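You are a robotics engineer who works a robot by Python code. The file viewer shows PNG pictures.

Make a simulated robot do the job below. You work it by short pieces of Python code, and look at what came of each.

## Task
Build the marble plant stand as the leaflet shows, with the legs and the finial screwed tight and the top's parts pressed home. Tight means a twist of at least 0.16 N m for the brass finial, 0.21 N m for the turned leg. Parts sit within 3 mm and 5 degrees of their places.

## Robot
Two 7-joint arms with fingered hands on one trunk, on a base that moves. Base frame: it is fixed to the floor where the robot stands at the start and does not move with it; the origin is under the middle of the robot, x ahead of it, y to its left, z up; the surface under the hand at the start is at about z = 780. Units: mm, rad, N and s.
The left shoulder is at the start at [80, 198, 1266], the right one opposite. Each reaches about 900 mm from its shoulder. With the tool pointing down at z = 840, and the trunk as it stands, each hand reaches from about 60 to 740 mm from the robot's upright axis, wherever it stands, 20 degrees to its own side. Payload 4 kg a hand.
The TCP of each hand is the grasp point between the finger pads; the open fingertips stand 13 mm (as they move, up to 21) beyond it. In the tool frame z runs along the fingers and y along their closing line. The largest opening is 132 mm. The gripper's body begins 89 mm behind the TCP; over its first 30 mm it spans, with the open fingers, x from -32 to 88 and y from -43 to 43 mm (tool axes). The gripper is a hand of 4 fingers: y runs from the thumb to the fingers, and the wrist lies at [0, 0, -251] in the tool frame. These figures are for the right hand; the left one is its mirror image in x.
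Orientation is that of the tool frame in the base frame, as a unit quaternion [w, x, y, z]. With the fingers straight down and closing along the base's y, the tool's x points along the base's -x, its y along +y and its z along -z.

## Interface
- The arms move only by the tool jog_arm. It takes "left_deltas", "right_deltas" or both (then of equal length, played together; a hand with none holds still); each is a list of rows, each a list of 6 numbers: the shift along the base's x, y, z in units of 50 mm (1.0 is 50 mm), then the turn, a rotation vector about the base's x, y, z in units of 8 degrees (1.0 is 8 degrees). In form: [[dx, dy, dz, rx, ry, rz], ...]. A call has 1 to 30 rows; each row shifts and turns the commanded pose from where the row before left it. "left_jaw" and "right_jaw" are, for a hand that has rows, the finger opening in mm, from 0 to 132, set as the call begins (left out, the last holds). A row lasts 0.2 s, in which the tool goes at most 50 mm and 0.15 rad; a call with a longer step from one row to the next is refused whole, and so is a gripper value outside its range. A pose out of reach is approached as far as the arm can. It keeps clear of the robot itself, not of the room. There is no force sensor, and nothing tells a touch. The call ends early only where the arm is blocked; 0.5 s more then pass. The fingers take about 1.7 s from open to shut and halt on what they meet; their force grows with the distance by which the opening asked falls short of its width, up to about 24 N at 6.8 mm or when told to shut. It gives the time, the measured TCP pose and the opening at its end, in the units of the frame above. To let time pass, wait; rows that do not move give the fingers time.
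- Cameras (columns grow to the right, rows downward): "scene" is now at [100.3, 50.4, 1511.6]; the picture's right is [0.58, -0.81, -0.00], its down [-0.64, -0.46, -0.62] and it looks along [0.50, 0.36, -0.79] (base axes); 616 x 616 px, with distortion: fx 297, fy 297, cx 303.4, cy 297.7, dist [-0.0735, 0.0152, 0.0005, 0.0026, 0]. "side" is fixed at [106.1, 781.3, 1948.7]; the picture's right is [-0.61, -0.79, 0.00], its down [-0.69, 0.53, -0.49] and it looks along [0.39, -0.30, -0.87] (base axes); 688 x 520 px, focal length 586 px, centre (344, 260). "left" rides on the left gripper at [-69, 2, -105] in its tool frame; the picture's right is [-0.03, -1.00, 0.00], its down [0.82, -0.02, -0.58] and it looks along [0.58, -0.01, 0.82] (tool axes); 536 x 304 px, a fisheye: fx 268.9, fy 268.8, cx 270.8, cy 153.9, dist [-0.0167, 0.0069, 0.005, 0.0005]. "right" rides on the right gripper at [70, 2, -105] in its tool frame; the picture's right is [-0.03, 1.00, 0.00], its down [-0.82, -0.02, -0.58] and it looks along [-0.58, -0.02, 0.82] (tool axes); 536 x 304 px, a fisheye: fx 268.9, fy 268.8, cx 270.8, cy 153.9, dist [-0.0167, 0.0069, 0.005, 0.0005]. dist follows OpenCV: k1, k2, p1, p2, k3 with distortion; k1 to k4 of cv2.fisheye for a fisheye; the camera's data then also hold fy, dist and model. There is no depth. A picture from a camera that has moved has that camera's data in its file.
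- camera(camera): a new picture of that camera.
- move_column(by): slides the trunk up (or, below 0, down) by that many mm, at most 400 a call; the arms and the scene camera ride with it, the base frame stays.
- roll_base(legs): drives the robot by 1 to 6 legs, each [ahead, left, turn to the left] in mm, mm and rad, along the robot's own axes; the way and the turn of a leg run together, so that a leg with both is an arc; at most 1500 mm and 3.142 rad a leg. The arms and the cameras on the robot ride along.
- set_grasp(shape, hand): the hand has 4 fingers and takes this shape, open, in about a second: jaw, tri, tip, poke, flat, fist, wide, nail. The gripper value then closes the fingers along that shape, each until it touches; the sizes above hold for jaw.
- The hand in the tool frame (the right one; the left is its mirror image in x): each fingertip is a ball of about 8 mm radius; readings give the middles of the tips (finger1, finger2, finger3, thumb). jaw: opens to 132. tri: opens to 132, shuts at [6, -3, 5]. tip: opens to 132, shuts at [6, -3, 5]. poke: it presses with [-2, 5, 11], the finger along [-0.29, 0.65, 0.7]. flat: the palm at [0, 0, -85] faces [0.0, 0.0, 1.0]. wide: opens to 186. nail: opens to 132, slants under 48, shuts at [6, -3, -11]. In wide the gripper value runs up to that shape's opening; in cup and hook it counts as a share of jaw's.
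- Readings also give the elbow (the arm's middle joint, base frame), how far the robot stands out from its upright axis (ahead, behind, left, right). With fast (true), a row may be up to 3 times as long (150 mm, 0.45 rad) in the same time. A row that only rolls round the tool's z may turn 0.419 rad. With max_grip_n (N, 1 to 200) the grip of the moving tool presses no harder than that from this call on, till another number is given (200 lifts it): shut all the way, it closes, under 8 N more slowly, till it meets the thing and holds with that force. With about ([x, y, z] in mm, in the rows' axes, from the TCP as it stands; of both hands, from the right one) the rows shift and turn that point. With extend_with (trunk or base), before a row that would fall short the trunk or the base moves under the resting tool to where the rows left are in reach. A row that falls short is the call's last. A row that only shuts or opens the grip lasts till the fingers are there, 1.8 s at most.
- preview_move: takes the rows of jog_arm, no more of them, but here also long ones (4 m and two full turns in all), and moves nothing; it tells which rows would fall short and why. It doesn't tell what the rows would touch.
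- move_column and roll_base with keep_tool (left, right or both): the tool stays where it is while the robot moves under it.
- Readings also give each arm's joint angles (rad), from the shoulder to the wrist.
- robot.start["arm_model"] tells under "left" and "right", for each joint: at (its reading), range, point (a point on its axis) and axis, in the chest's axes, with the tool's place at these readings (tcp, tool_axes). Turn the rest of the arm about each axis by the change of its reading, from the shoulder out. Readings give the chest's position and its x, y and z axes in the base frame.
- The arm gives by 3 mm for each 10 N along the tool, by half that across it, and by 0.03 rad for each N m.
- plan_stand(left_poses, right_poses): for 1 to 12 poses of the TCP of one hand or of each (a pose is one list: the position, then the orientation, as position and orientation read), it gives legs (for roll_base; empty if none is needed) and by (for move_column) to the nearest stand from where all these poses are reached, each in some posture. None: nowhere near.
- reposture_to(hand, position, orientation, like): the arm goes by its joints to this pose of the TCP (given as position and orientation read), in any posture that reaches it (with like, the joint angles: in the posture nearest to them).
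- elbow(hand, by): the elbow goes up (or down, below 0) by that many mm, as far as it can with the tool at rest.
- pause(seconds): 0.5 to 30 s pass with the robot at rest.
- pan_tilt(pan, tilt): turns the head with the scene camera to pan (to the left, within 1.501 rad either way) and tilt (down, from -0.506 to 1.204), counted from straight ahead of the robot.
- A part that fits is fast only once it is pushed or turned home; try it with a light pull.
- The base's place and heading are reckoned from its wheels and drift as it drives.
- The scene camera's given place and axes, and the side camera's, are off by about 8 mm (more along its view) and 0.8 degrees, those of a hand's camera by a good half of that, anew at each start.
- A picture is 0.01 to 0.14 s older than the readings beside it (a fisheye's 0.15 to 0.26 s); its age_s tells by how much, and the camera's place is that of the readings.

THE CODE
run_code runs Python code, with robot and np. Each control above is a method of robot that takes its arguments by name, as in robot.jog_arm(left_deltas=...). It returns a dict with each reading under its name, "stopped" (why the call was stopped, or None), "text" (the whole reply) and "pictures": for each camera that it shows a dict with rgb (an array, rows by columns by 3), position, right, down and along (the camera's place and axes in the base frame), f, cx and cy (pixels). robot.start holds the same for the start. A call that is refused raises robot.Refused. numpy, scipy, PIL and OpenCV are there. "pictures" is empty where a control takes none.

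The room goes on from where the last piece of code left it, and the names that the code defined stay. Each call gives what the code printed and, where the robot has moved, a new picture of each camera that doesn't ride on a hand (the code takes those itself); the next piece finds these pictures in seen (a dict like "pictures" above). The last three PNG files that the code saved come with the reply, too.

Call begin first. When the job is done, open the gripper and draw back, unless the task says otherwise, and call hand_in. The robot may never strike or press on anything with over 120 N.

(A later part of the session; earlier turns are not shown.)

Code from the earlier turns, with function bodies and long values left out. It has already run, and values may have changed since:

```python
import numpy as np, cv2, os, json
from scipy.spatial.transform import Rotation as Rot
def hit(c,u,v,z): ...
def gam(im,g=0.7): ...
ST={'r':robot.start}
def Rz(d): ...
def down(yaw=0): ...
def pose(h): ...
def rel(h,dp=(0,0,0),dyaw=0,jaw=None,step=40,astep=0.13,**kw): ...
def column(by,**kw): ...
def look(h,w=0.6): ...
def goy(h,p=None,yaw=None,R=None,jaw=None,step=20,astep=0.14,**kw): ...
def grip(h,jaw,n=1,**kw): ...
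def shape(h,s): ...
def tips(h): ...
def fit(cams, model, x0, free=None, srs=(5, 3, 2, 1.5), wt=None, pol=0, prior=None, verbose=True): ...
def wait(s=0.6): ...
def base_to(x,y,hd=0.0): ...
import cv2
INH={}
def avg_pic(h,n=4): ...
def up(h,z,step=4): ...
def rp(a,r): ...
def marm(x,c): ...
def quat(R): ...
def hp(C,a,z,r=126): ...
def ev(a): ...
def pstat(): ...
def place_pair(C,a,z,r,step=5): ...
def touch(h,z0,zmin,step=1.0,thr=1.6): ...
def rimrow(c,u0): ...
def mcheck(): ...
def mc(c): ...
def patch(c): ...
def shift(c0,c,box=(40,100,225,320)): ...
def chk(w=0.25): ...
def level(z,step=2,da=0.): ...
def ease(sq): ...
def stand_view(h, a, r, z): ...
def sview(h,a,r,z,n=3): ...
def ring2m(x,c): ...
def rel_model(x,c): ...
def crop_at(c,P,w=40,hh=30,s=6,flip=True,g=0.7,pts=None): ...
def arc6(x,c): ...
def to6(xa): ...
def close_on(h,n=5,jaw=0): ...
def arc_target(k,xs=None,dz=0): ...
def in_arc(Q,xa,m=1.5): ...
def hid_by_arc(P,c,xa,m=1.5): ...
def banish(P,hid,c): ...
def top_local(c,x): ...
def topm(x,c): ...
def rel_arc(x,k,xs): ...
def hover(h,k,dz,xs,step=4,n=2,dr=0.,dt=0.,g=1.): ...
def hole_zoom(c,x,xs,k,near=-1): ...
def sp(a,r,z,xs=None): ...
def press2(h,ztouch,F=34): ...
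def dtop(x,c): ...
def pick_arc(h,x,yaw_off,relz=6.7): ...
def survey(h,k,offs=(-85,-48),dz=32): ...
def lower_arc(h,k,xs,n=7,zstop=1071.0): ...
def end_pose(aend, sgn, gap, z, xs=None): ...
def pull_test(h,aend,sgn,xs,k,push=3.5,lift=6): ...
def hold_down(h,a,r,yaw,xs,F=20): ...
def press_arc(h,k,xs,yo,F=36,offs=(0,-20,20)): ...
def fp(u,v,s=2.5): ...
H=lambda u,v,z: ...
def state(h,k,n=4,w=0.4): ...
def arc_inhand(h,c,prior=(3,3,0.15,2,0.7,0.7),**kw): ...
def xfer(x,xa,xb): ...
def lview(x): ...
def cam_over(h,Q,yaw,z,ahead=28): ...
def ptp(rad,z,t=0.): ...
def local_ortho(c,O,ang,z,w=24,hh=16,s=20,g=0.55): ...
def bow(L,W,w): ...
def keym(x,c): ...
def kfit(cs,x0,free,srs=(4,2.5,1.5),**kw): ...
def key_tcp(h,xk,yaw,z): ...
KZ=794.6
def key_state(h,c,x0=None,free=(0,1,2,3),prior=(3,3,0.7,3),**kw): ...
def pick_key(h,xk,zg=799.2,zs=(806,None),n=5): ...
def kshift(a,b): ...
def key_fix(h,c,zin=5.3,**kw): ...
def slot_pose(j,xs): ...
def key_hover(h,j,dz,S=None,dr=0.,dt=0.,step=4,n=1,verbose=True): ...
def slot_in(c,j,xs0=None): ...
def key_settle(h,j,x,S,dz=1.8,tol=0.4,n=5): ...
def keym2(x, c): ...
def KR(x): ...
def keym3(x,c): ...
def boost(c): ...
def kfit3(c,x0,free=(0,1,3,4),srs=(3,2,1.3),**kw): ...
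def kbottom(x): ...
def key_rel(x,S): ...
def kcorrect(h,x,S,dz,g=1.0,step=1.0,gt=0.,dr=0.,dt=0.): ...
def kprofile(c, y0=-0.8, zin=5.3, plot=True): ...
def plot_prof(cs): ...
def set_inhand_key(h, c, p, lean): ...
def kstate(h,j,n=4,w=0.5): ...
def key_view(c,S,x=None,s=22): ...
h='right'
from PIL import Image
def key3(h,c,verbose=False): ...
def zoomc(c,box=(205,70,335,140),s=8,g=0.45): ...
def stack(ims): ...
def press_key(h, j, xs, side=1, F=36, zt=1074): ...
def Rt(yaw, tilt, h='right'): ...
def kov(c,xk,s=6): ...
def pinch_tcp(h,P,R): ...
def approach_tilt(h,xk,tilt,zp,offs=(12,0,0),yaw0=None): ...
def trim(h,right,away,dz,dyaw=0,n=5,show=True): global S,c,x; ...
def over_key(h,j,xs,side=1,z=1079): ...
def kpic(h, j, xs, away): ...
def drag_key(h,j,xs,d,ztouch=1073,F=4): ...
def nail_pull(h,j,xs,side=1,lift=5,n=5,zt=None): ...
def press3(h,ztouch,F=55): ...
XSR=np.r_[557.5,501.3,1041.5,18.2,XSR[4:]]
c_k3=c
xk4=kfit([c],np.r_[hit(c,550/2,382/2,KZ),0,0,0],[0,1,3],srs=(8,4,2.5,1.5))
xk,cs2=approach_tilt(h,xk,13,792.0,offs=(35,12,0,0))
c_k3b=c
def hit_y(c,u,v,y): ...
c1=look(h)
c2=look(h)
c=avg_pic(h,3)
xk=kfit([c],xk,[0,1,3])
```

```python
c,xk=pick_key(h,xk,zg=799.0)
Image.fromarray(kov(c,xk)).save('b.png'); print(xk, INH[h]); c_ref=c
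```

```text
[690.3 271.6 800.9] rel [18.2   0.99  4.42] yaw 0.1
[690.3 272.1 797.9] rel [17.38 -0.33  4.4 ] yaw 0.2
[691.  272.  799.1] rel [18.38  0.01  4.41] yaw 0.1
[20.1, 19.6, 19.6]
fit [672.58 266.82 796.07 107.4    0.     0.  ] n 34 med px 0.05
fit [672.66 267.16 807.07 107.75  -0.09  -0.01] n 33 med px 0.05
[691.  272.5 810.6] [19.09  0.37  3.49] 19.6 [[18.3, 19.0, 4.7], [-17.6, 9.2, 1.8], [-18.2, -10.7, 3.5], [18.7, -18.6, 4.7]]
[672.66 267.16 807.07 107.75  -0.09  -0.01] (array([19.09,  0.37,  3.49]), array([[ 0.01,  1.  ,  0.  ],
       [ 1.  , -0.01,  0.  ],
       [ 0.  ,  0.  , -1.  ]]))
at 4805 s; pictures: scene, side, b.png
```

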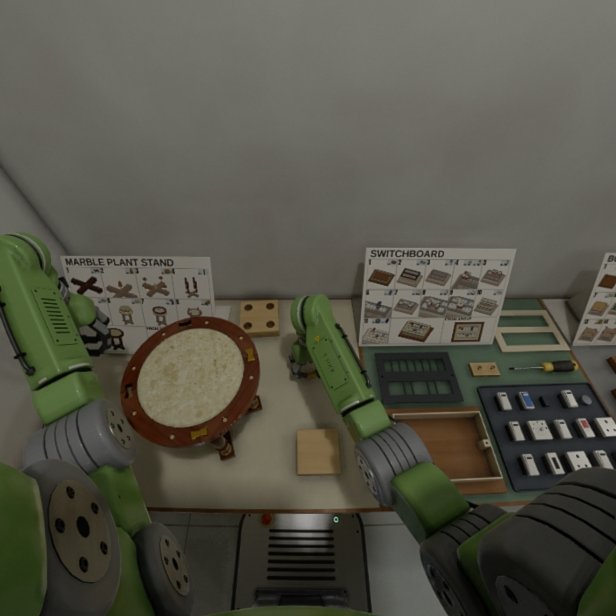

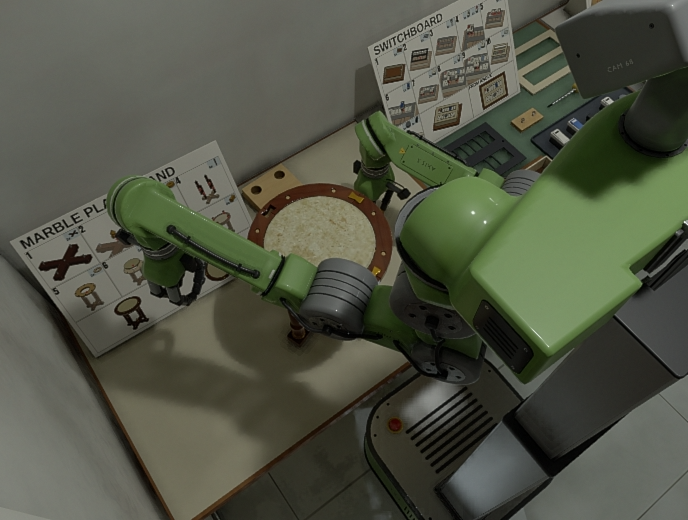

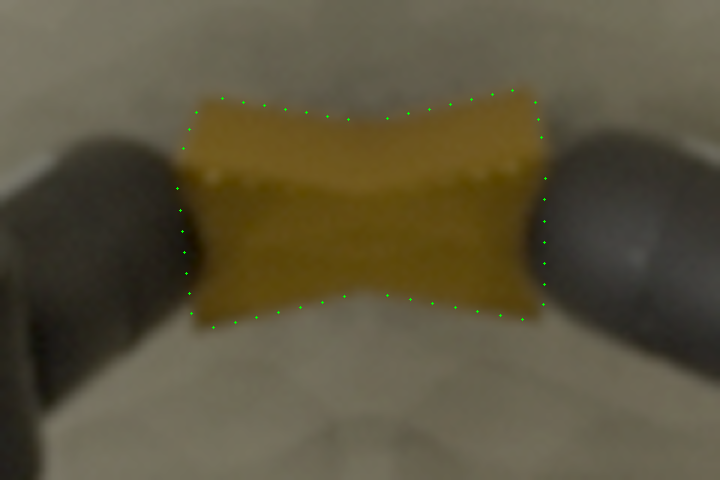

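```python
p,R_=INH[h]; INH[h]=(np.array([p[0]+(p[2]-4.4)*0.47,p[1],4.4]),R_); print(INH[h][0])
j=0
goy(h,[720,250,1000],step=15); column(110); goy('left',[670,690,1115],step=15)
base_to(150,400); print(pose('right')[0],pose('left')[0],ST['r']['chest position'])
up(h,1105); goy(h,sp(0,133,1102),18.2,step=12)
wait(0.5); c=avg_pic(h,4); xs=fit([c],topm,XSR,free=[0,1,2,3],srs=(8,4,2.5,1.5),prior=(5,5,1,1)); print(c['kp'])
Image.fromarray(cv2.resize(gam(c['rgb'],0.6),None,fx=2,fy=2,interpolation=cv2.INTER_CUBIC)).save('a.png')
Image.fromarray(stack([zoomc(k,(195,65,325,135),s=6,g=0.6) for k in (c_ref,c)])).save('b.png')
```

```text
[18.66  0.37  4.4 ]
base [148.6, 398.2, 0.01] None
[ 661.1  367.3 1095. ] [ 604.6  807.2 1114.1] [149.4, 405.3, 1427.5]
fit [ 560.01  504.32 1041.49   18.57    0.      0.  ] n 110 med px 0.17
[ 684.58  539.87 1102.29]
at 4819 s; pictures: scene, side, a.png, b.png
```

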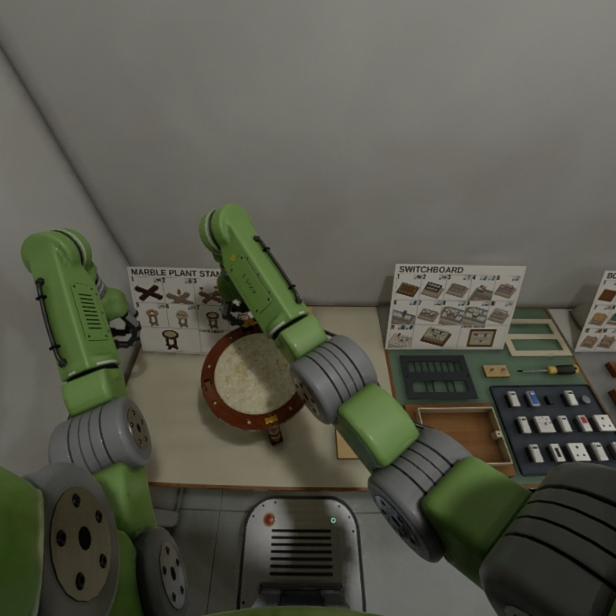

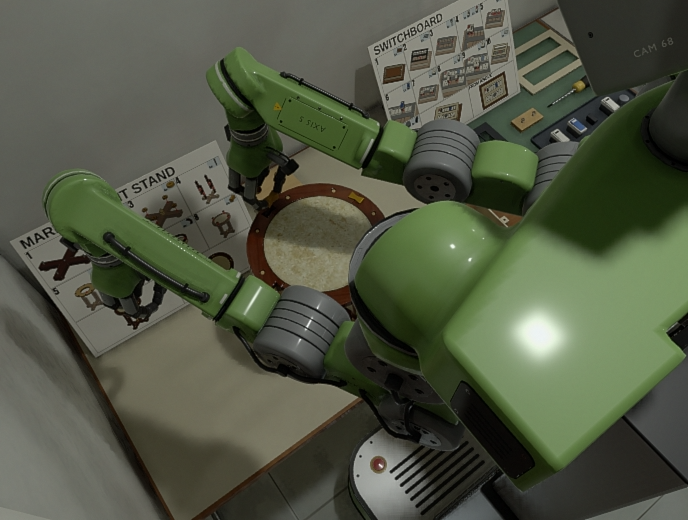

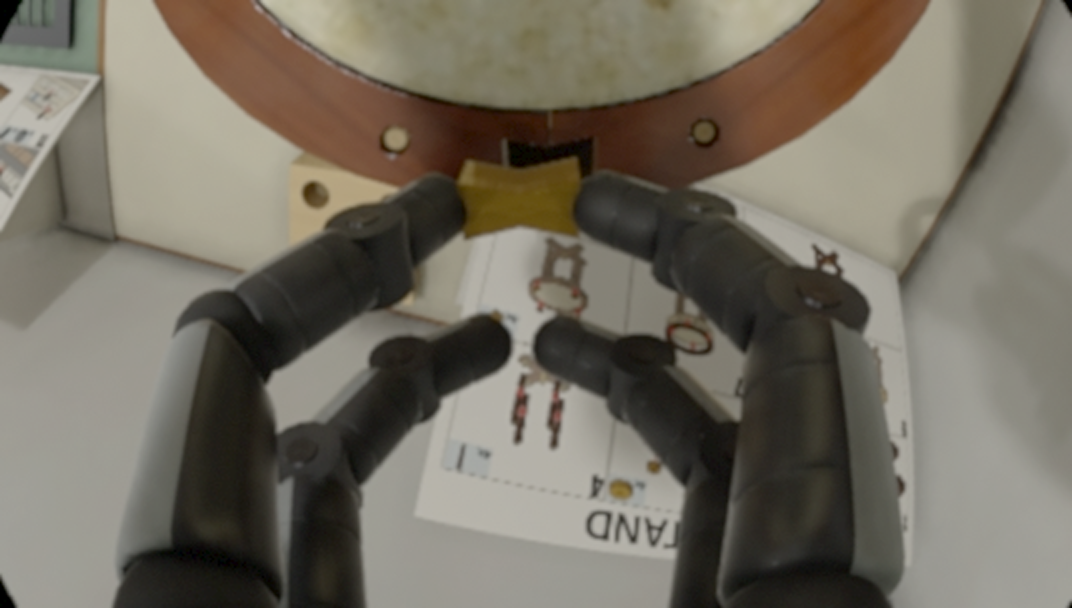

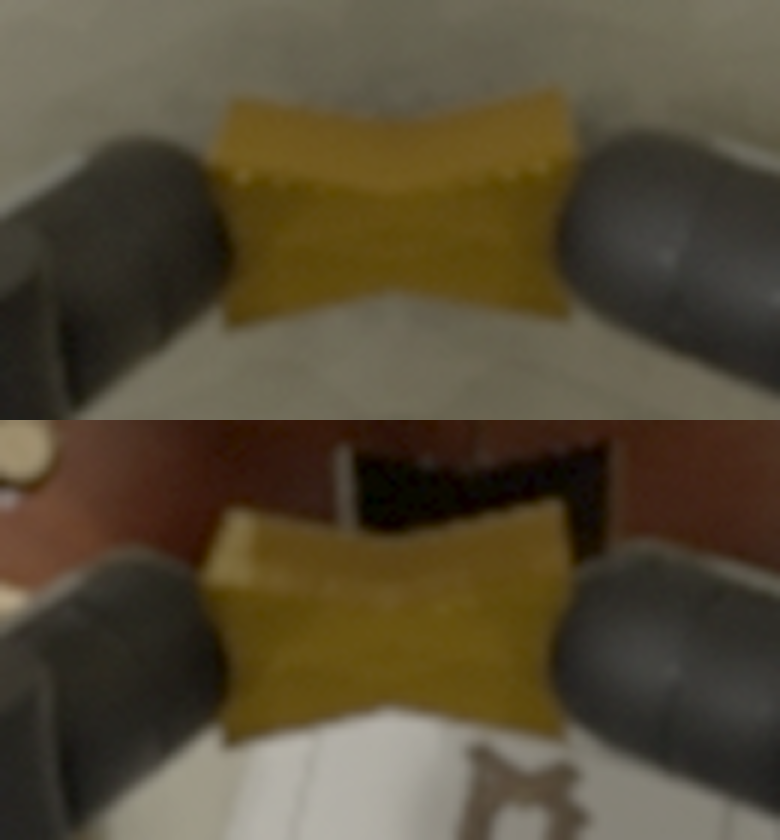

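```python
XSR=xs.copy()
x=key3(h,c); S=slot_in(c,j); print(key_rel(x,S))
kcorrect(h,x,S,9,step=3); c,x,S=kstate(h,j); i1=key_view(c,S,x)
kcorrect(h,x,S,4,step=1.5); c,x,S=kstate(h,j,n=5); i2=key_view(c,S,x)
Image.fromarray(stack([i1,i2])).save('b.png'); Image.fromarray(zoomc(c,(195,55,325,135),g=0.55)).save('a.png')
```

```text
[-4.25 -5.68 27.4   0.31 -0.03]
[ 687.   546.6 1084.1] cmd z 1083.6 bottom vs slot [r,t,dz,yaw,lean] [ 0.46  0.45  9.5  -0.24  0.01] inhand [18.7  0.4  4.4]
[ 686.6  545.5 1077.8] cmd z 1078.1 bottom vs slot [r,t,dz,yaw,lean] [-0.43 -0.05  2.85 -0.34  0.01] inhand [18.7  0.4  4.4]
at 4823 s; pictures: scene, side, b.png, a.png
```

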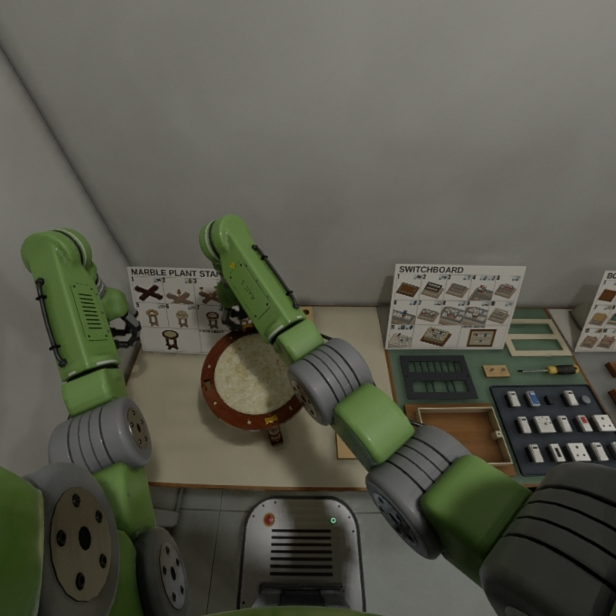

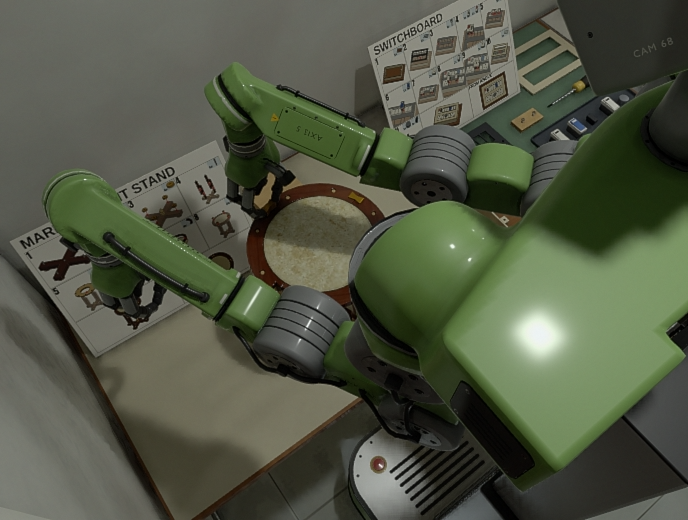

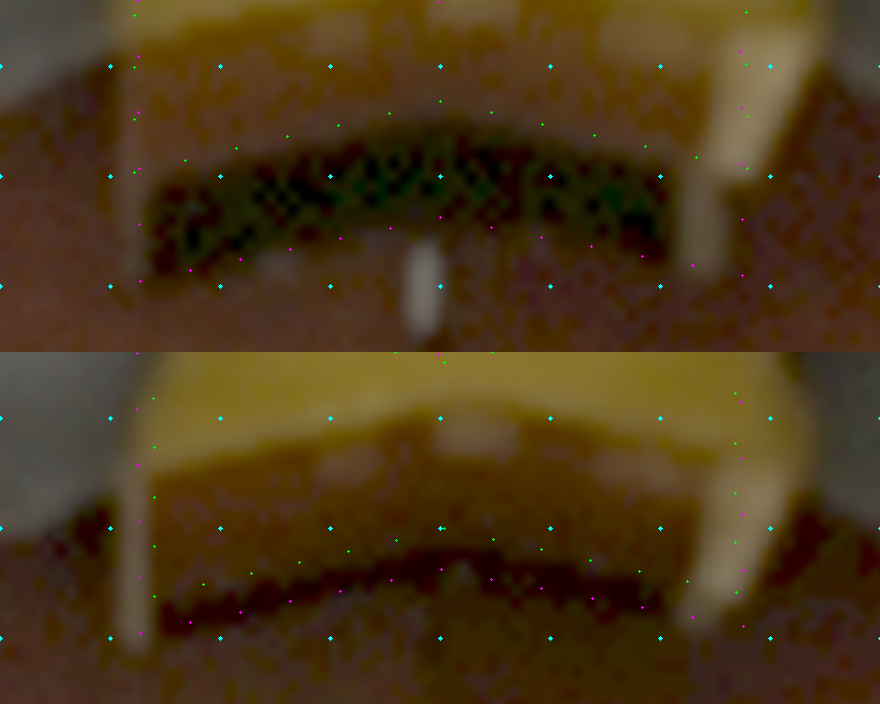

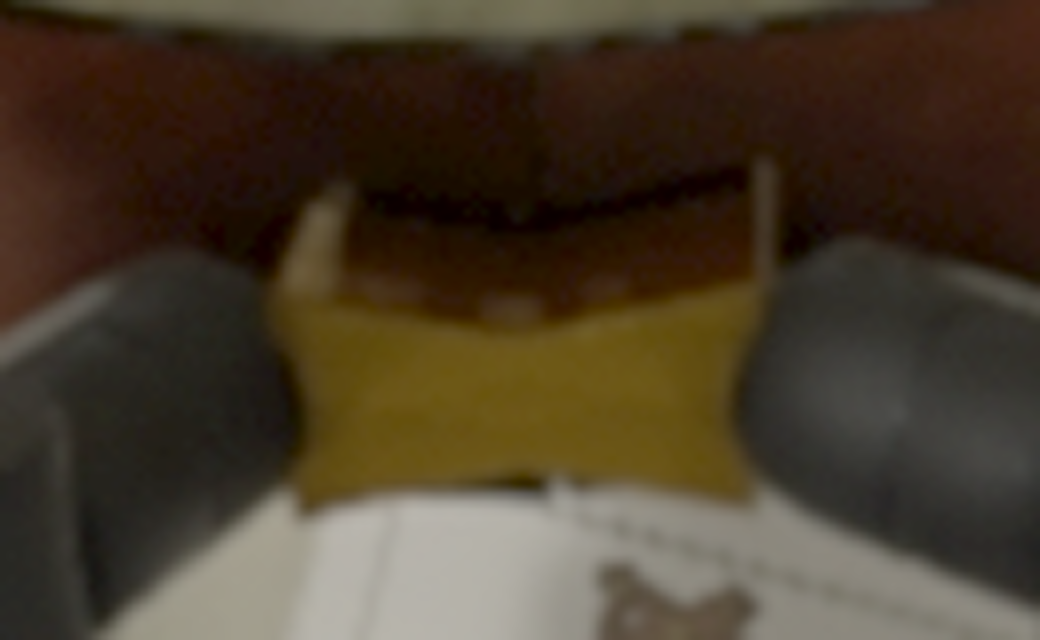

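```python
i1=trim(h,-1.3,0.4,0)
Image.fromarray(i1).save('b.png'); Image.fromarray(zoomc(c,(195,55,325,135),g=0.55)).save('a.png')
```

```text
[ 685.7  547.3 1078. ] cmd z 1078.1 bottom vs slot [r,t,dz,yaw,lean] [ 0.46  1.14  3.66 -0.28  0.09] inhand [18.7  0.4  4.4]
at 4824 s; pictures: scene, side, b.png, a.png
```

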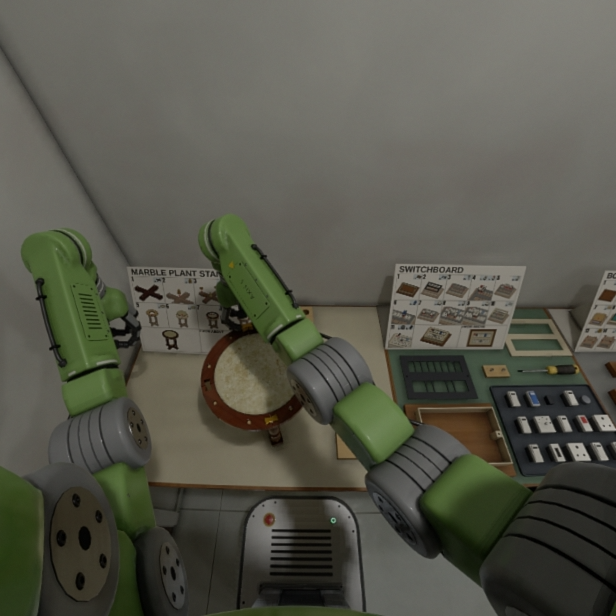

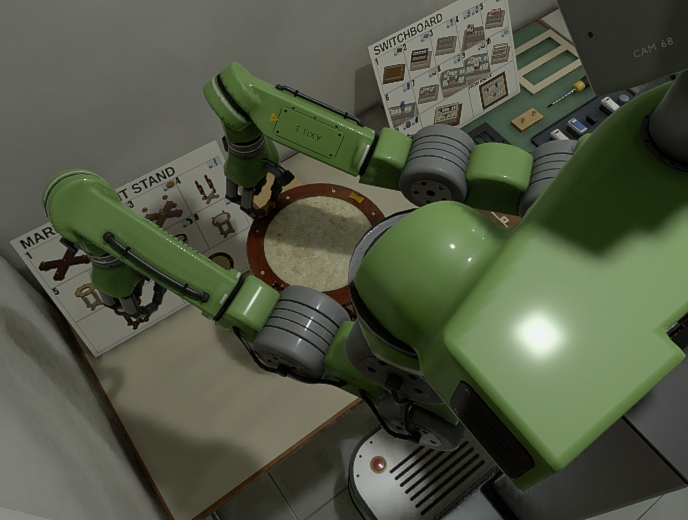

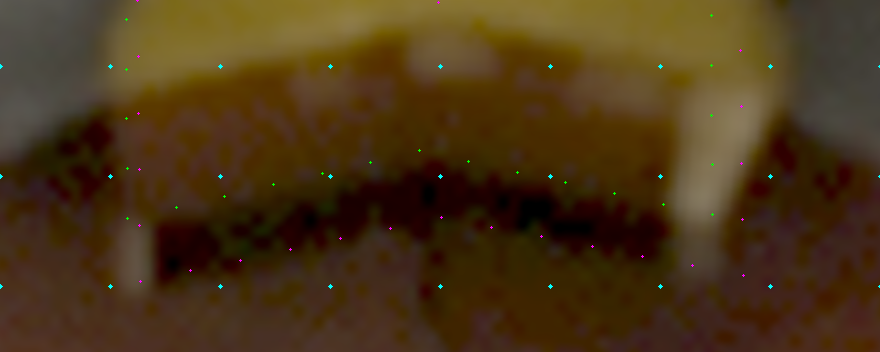

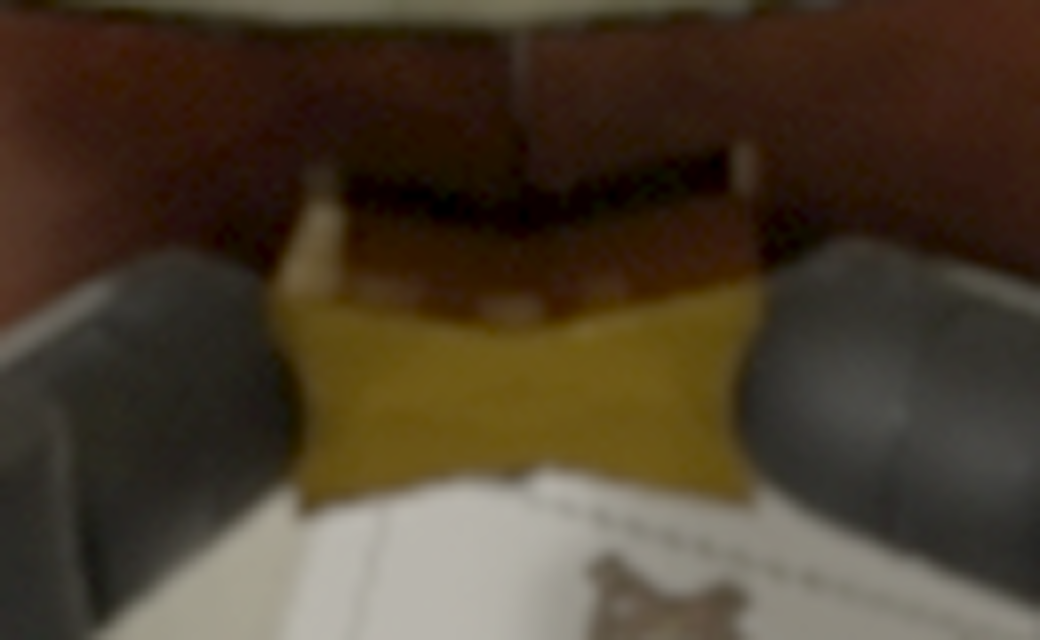

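```python
i1=trim(h,0,-0.35,-1.3)
Image.fromarray(i1).save('b.png'); Image.fromarray(zoomc(c,(195,55,325,135),g=0.55)).save('a.png')
```

```text
[ 686.9  546.8 1075.5] cmd z 1076.8 bottom vs slot [r,t,dz,yaw,lean] [ 0.43 -0.21  1.79 -1.09  0.15] inhand [18.7  0.4  4.4]
at 4825 s; pictures: scene, side, b.png, a.png
```

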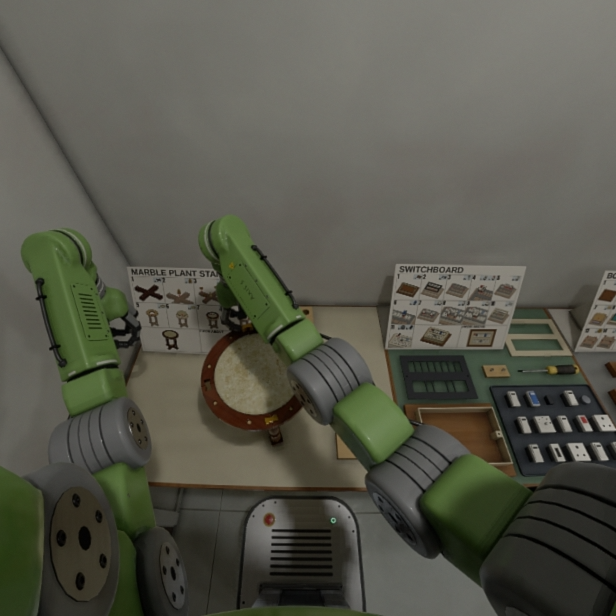

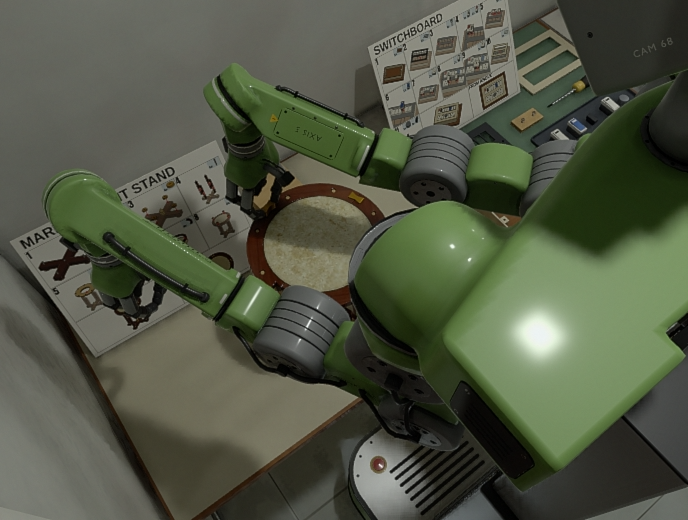

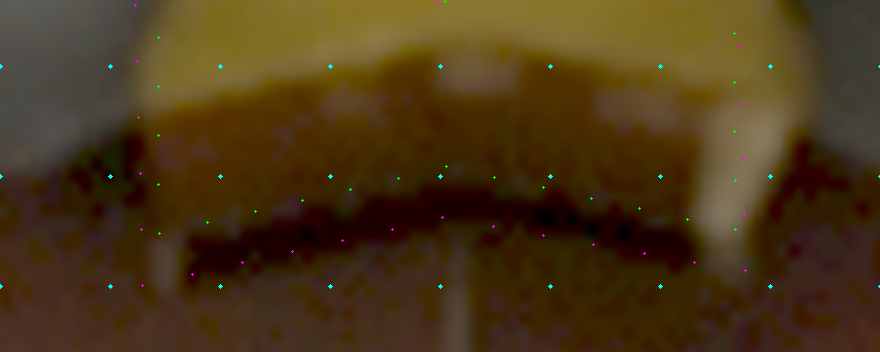

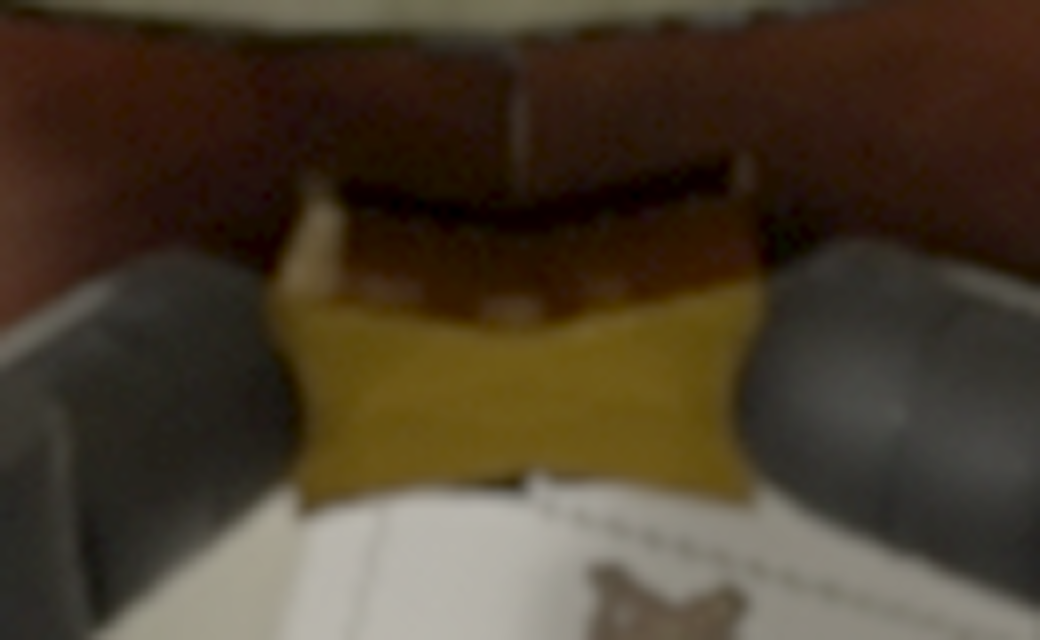

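```python
ims=[]
trim(h,0,-0.25,-1.5,dyaw=0.7); ims.append(zoomc(c,(195,65,325,125),s=7,g=0.55))
trim(h,0,0,-1.5); ims.append(zoomc(c,(195,65,325,125),s=7,g=0.55))
Image.fromarray(stack(ims)).save('b.png')
```

```text
[ 686.1  546.8 1074.1] cmd z 1075.3 bottom vs slot [r,t,dz,yaw,lean] [-0.1   1.03  0.19  0.62  0.08] inhand [18.7  0.4  4.4]
[ 685.2  547.7 1072.8] cmd z 1073.8 bottom vs slot [r,t,dz,yaw,lean] [-0.83  1.62 -1.25  0.52  0.09] inhand [18.7  0.4  4.4]
at 4828 s; pictures: scene, side, b.png
```

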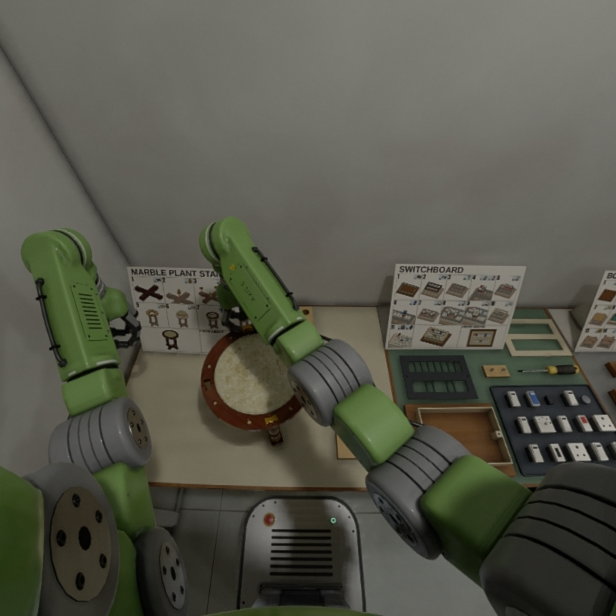

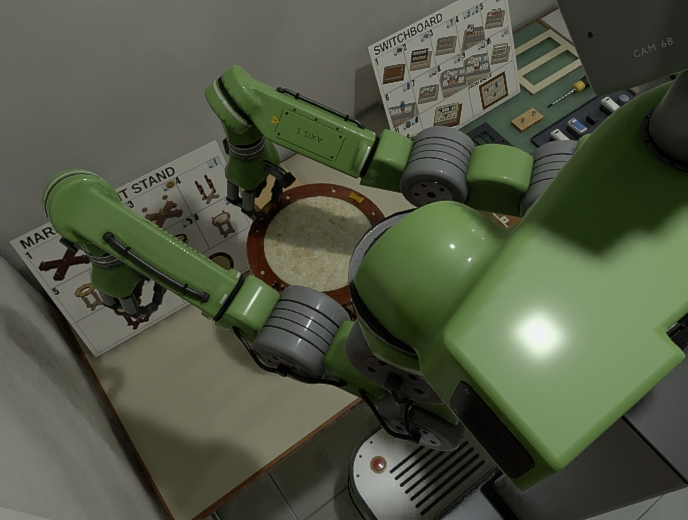

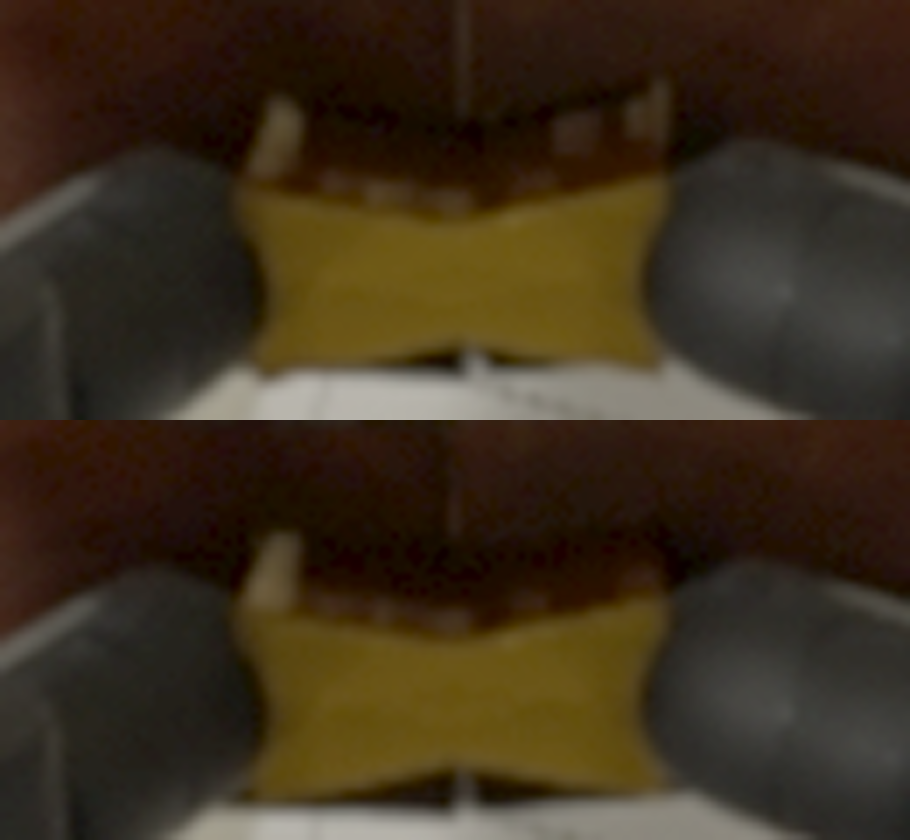

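```python
ims=[]
trim(h,0.2,0.3,-2.2); ims.append(zoomc(c,(195,65,325,125),s=7,g=0.55))
Image.fromarray(stack(ims)).save('b.png'); print(tips(h))
```

```text
[ 685.4  545.5 1072.5] cmd z 1071.6 bottom vs slot [r,t,dz,yaw,lean] [-0.57 -0.9  -2.49 -0.33  0.18] inhand [18.7  0.4  4.4]
[[ 18.3  19.    4.7]
 [-17.6   9.2   1.8]
 [-18.2 -10.7   3.5]
 [ 19.2 -19.4   4.8]]
at 4829 s; pictures: scene, side, b.png
```

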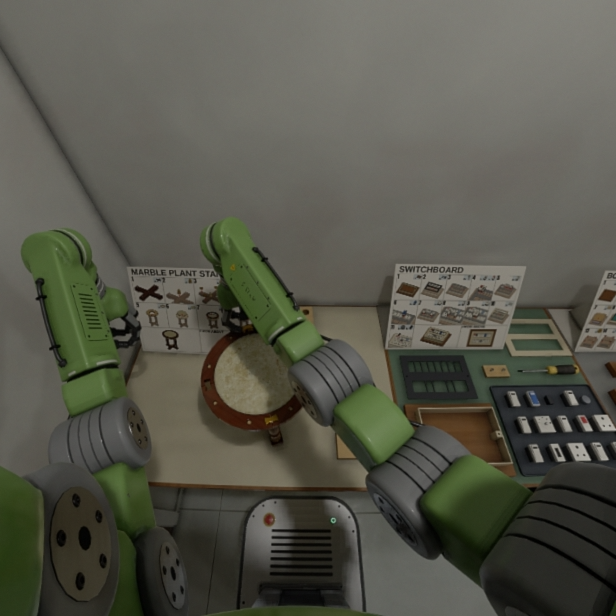

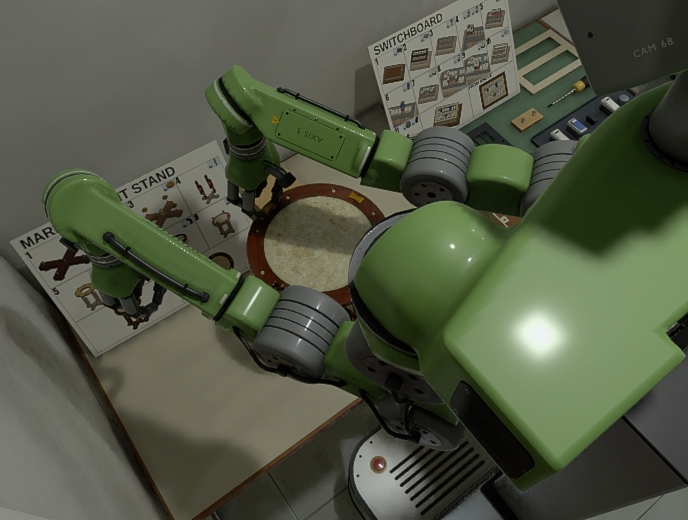

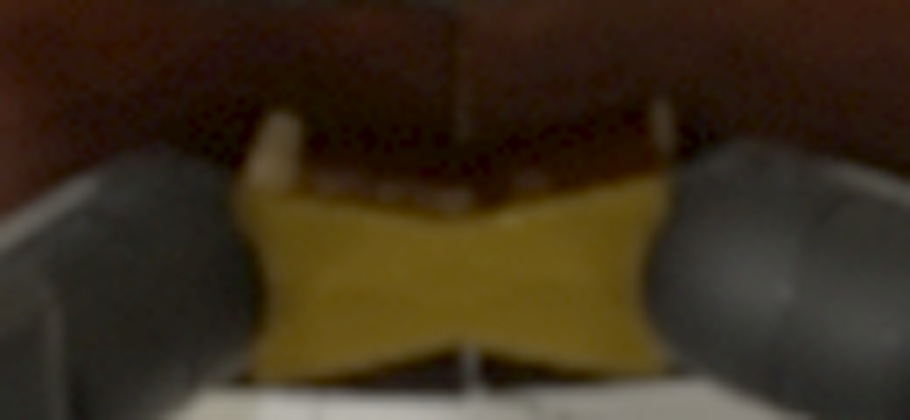

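```python
trim(h,0,0,-1.0); ims=[zoomc(c,(195,65,325,125),s=7,g=0.55)]
grip(h,34); wait(0.6); c=avg_pic(h,4); ims.append(zoomc(c,(195,65,325,125),s=7,g=0.55)); print(c['kp'],ST['r'][h+'_width'])
Image.fromarray(stack(ims)).save('b.png')
```

```text
[ 686.4  546.6 1071.4] cmd z 1070.6 bottom vs slot [r,t,dz,yaw,lean] [ 0.2   0.89 -3.    0.57  0.11] inhand [18.7  0.4  4.4]
[ 687.08  546.95 1071.48] 37.0
at 4832 s; pictures: scene, side, b.png
```

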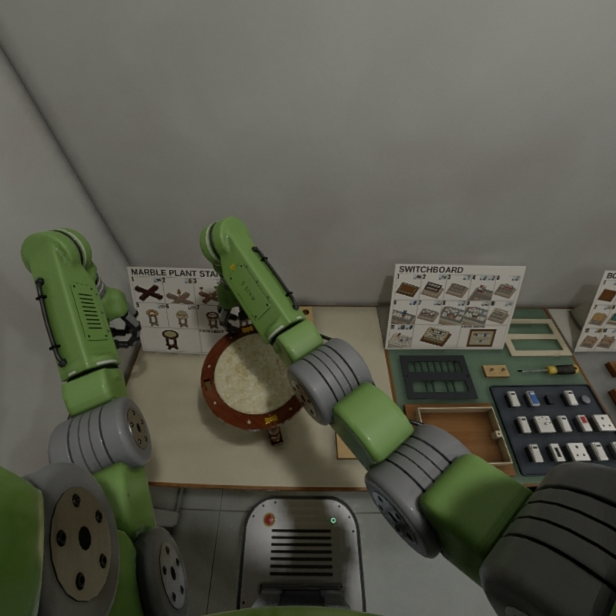

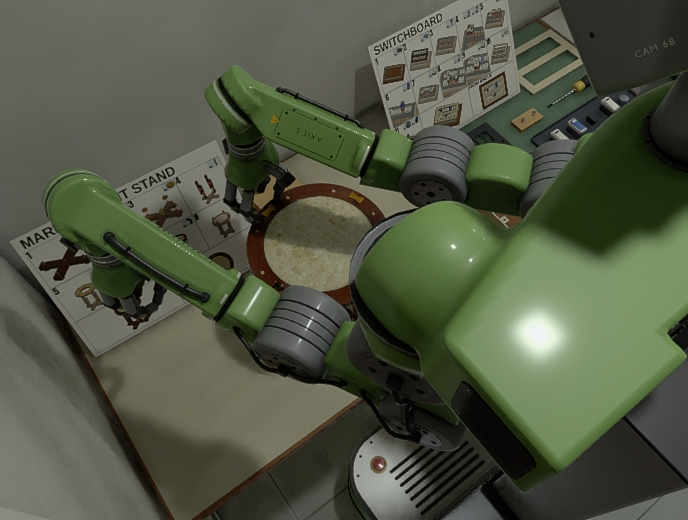

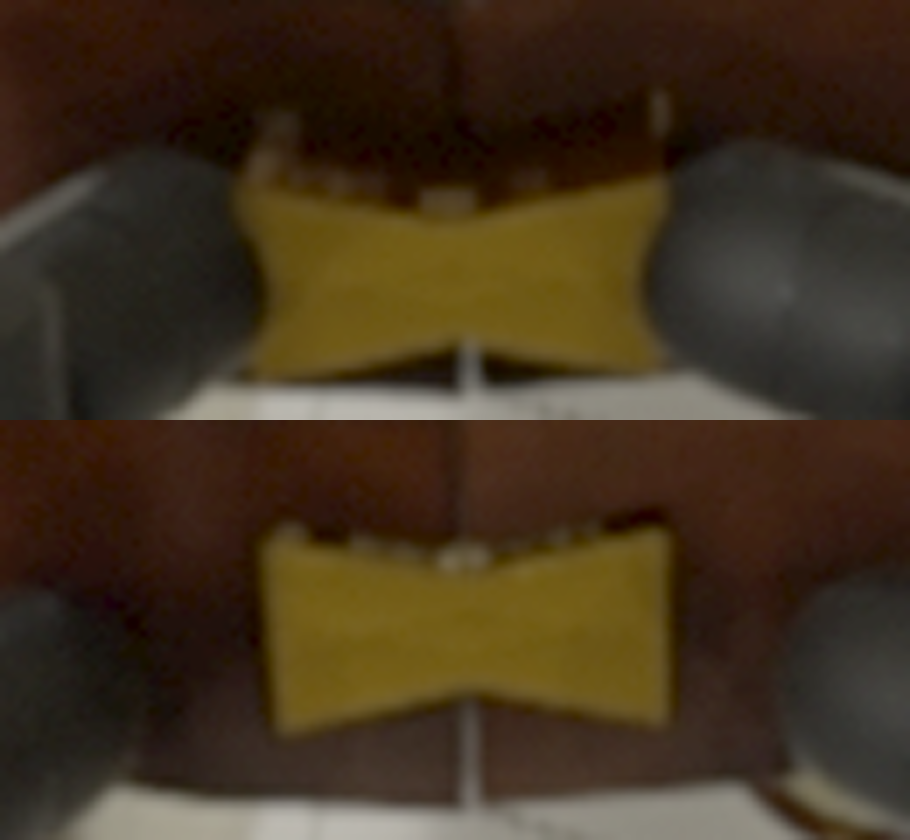

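```python
up(h,1110); goy(h,[640,250,1110],0,step=20); goy(h,[600,60,1115],0,step=20)
goy('left',[650,600,1115],40,step=20)
print(ST['r']['stands out'],ST['r']['left_elbow'],ST['r']['right_elbow'])
base_to(140,590); print(ST['r']['stands out'],pose('right')[0],pose('left')[0],ST['r']['left_elbow'],ST['r']['right_elbow'],ST['r']['chest position'])
```

```text
[582.0, 275.0, 275.0, 415.0] [363.4, 597.1, 1256.7] [332.1, 162.3, 1256.2]
base [137.1, 596.2, 0.009] None
[582.0, 275.0, 275.0, 412.0] [ 592.   251.9 1112.8] [ 642.5  792.3 1115.7] [357.0, 791.0, 1259.2] [325.3, 358.1, 1259.1] [144.9, 597.0, 1424.8]
at 4847 s; pictures: scene, side
```

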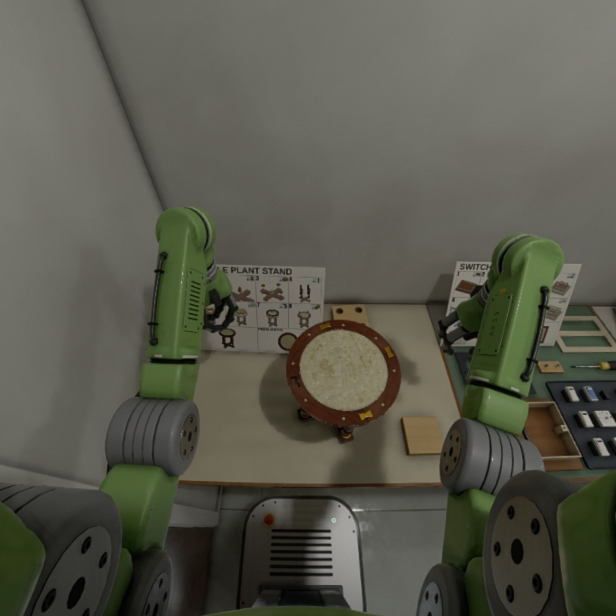

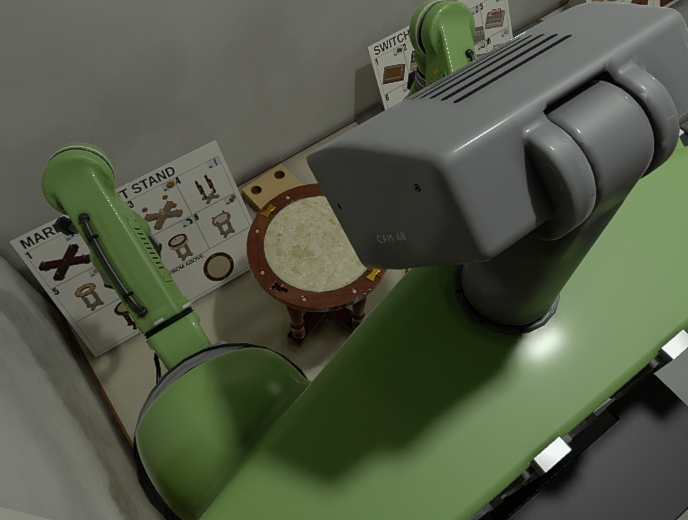

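```python
h='left'; column(-55); goy(h,[620,770,900],80,step=20)
ims=[]
for s_ in ('tip','poke'):
    shape(h,s_)
    if s_=='tip': grip(h,34)
    wait(0.4); c=avg_pic(h,2); print(s_,tips(h).tolist(),ST['r']['left_width']); ims.append(cv2.resize(gam(c['rgb'],0.7),None,fx=1.6,fy=1.6,interpolation=cv2.INTER_CUBIC))
Image.fromarray(stack(ims)).save('a.png')
```

```text
tip [[-17.9, 25.7, 4.1], [17.6, 24.8, 6.1], [17.2, -23.9, 5.1], [-17.8, -25.7, 5.4]] 32.5
poke [[-18.1, 11.4, -32.2], [18.1, 11.1, -32.1], [18.1, -10.6, -33.5], [0.0, 0.0, 5.2]] 0.0
at 4857 s; pictures: scene, side, a.png
```

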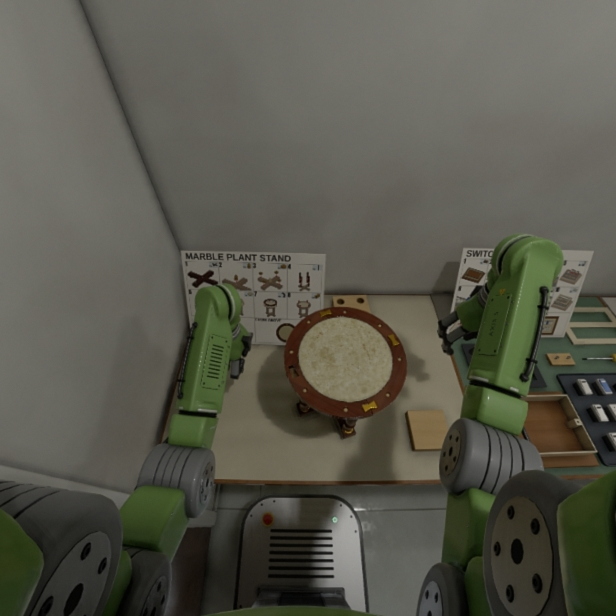

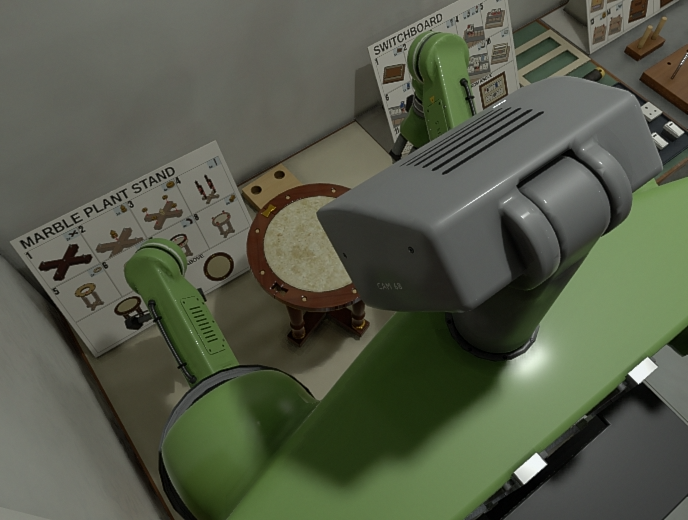

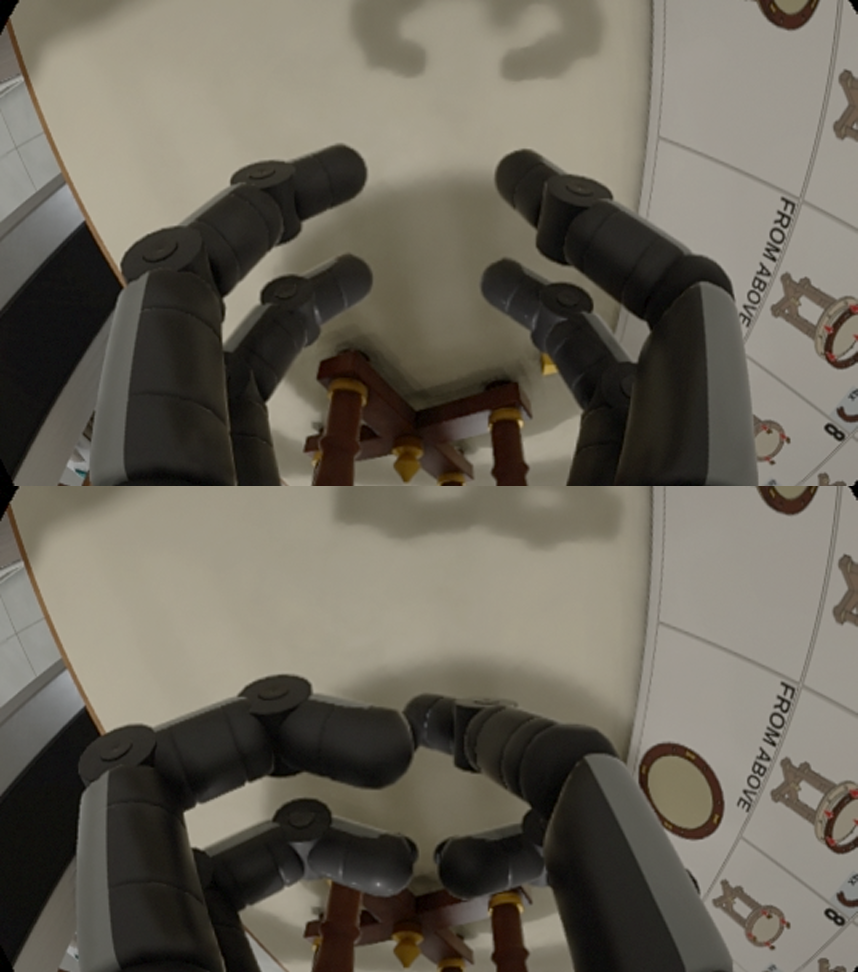

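```python
for z in (805,812,818): print(z,np.round(hit(c_k3b,686/2,515/2,z),0),np.round(hit(c_k3b,981/2,378/2,z),0),np.round(hit(c_k3,878/2,255/2,z),0))
HS=np.array([[0,0,5.2,8],[-5,-15,-10,10],[-12,-42,-45,13],[-18,-35,-85,14]]+[[sx*18,sy*y_,z_,r_] for sx,sy in ((1,1),(-1,1),(1,-1)) for y_,z_,r_ in ((11,-32,9),(35,-26,11),(56,-50,13),(45,-70,14),(35,-90,14))]+
 [[x_,y_,-105,20] for x_ in (-68,-28,12) for y_ in (-23,23)]+[[-75,2,-110,28],[0,0,-150,45],[0,0,-200,48],[0,0,-251,62]],float)
def clear(p,R,legr=92):
    P=HS[:,:3]@R.T+p; r=HS[:,3]; C=np.array([557.5,501.3]); out={}
    rr=np.linalg.norm(P[:,:2]-C,axis=1); dz=np.maximum(np.maximum(1028-P[:,2],P[:,2]-1057),0); out['top']=(np.hypot(np.maximum(rr-129.4,0),dz)-r).min()
    out['leg']=min((np.linalg.norm(P[:,:2]-C-legr*ev(18.2+k)[:2],axis=1)-15-r)[P[:,2]<1040].min() for k in (0,90))
    Q=(P-np.r_[C,0])@Rz(18.2); out['foot']=(np.linalg.norm(np.stack([np.maximum(np.abs(Q[:,0])-111,0),np.maximum(np.abs(Q[:,1])-16,0),np.maximum(Q[:,2]-813,0)],1),axis=1)-r).min()
    out['leaflet']=(-((P-[735,0,783])@[np.cos(np.radians(28)),0,-np.sin(np.radians(28))])-r).min()
    out['table']=(P[1:,2]-779.6-r[1:]).min()
    return {k:round(float(v)) for k,v in out.items()}
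def Rl(yaw,lean,d): return Rot.from_rotvec(np.radians(lean)*ev(d+90)).as_matrix()@down(yaw)
for yaw in (50,65,80):
    for lean,d in ((25,90),(25,70),(22,55),(30,75)):
        R=Rl(yaw,lean,d); print(yaw,lean,d,clear(np.array([691,548,789.5])-R@[0,0,5.2],R))
```

```text
805 [634. 554. 805.] [568. 428. 805.] [580. 421. 805.]
812 [645. 536. 812.] [585. 421. 812.] [588. 417. 812.]
818 [654. 520. 818.] [600. 415. 818.] [595. 413. 818.]
50 25 90 {'top': 13, 'leg': 14, 'foot': 8, 'leaflet': 7, 'table': 12}
50 25 70 {'top': 35, 'leg': 15, 'foot': 9, 'leaflet': -9, 'table': 14}
50 22 55 {'top': 35, 'leg': 14, 'foot': 9, 'leaflet': -14, 'table': 13}
50 30 75 {'top': 48, 'leg': 18, 'foot': 10, 'leaflet': -11, 'table': 10}
65 25 90 {'top': 13, 'leg': 5, 'foot': 1, 'leaflet': 14, 'table': 14}
65 25 70 {'top': 35, 'leg': 6, 'foot': 3, 'leaflet': 0, 'table': 12}
65 22 55 {'top': 35, 'leg': 5, 'foot': 5, 'leaflet': -5, 'table': 11}
65 30 75 {'top': 48, 'leg': 9, 'foot': 4, 'leaflet': -3, 'table': 12}
80 25 90 {'top': 13, 'leg': -4, 'foot': -1, 'leaflet': 11, 'table': 13}
80 25 70 {'top': 35, 'leg': -1, 'foot': 4, 'leaflet': 1, 'table': 10}
80 22 55 {'top': 35, 'leg': -2, 'foot': 6, 'leaflet': -4, 'table': 10}
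80 30 75 {'top': 48, 'leg': 2, 'foot': 3, 'leaflet': 2, 'table': 10}
at 4857 s; pictures: none, as the robot has not moved
```

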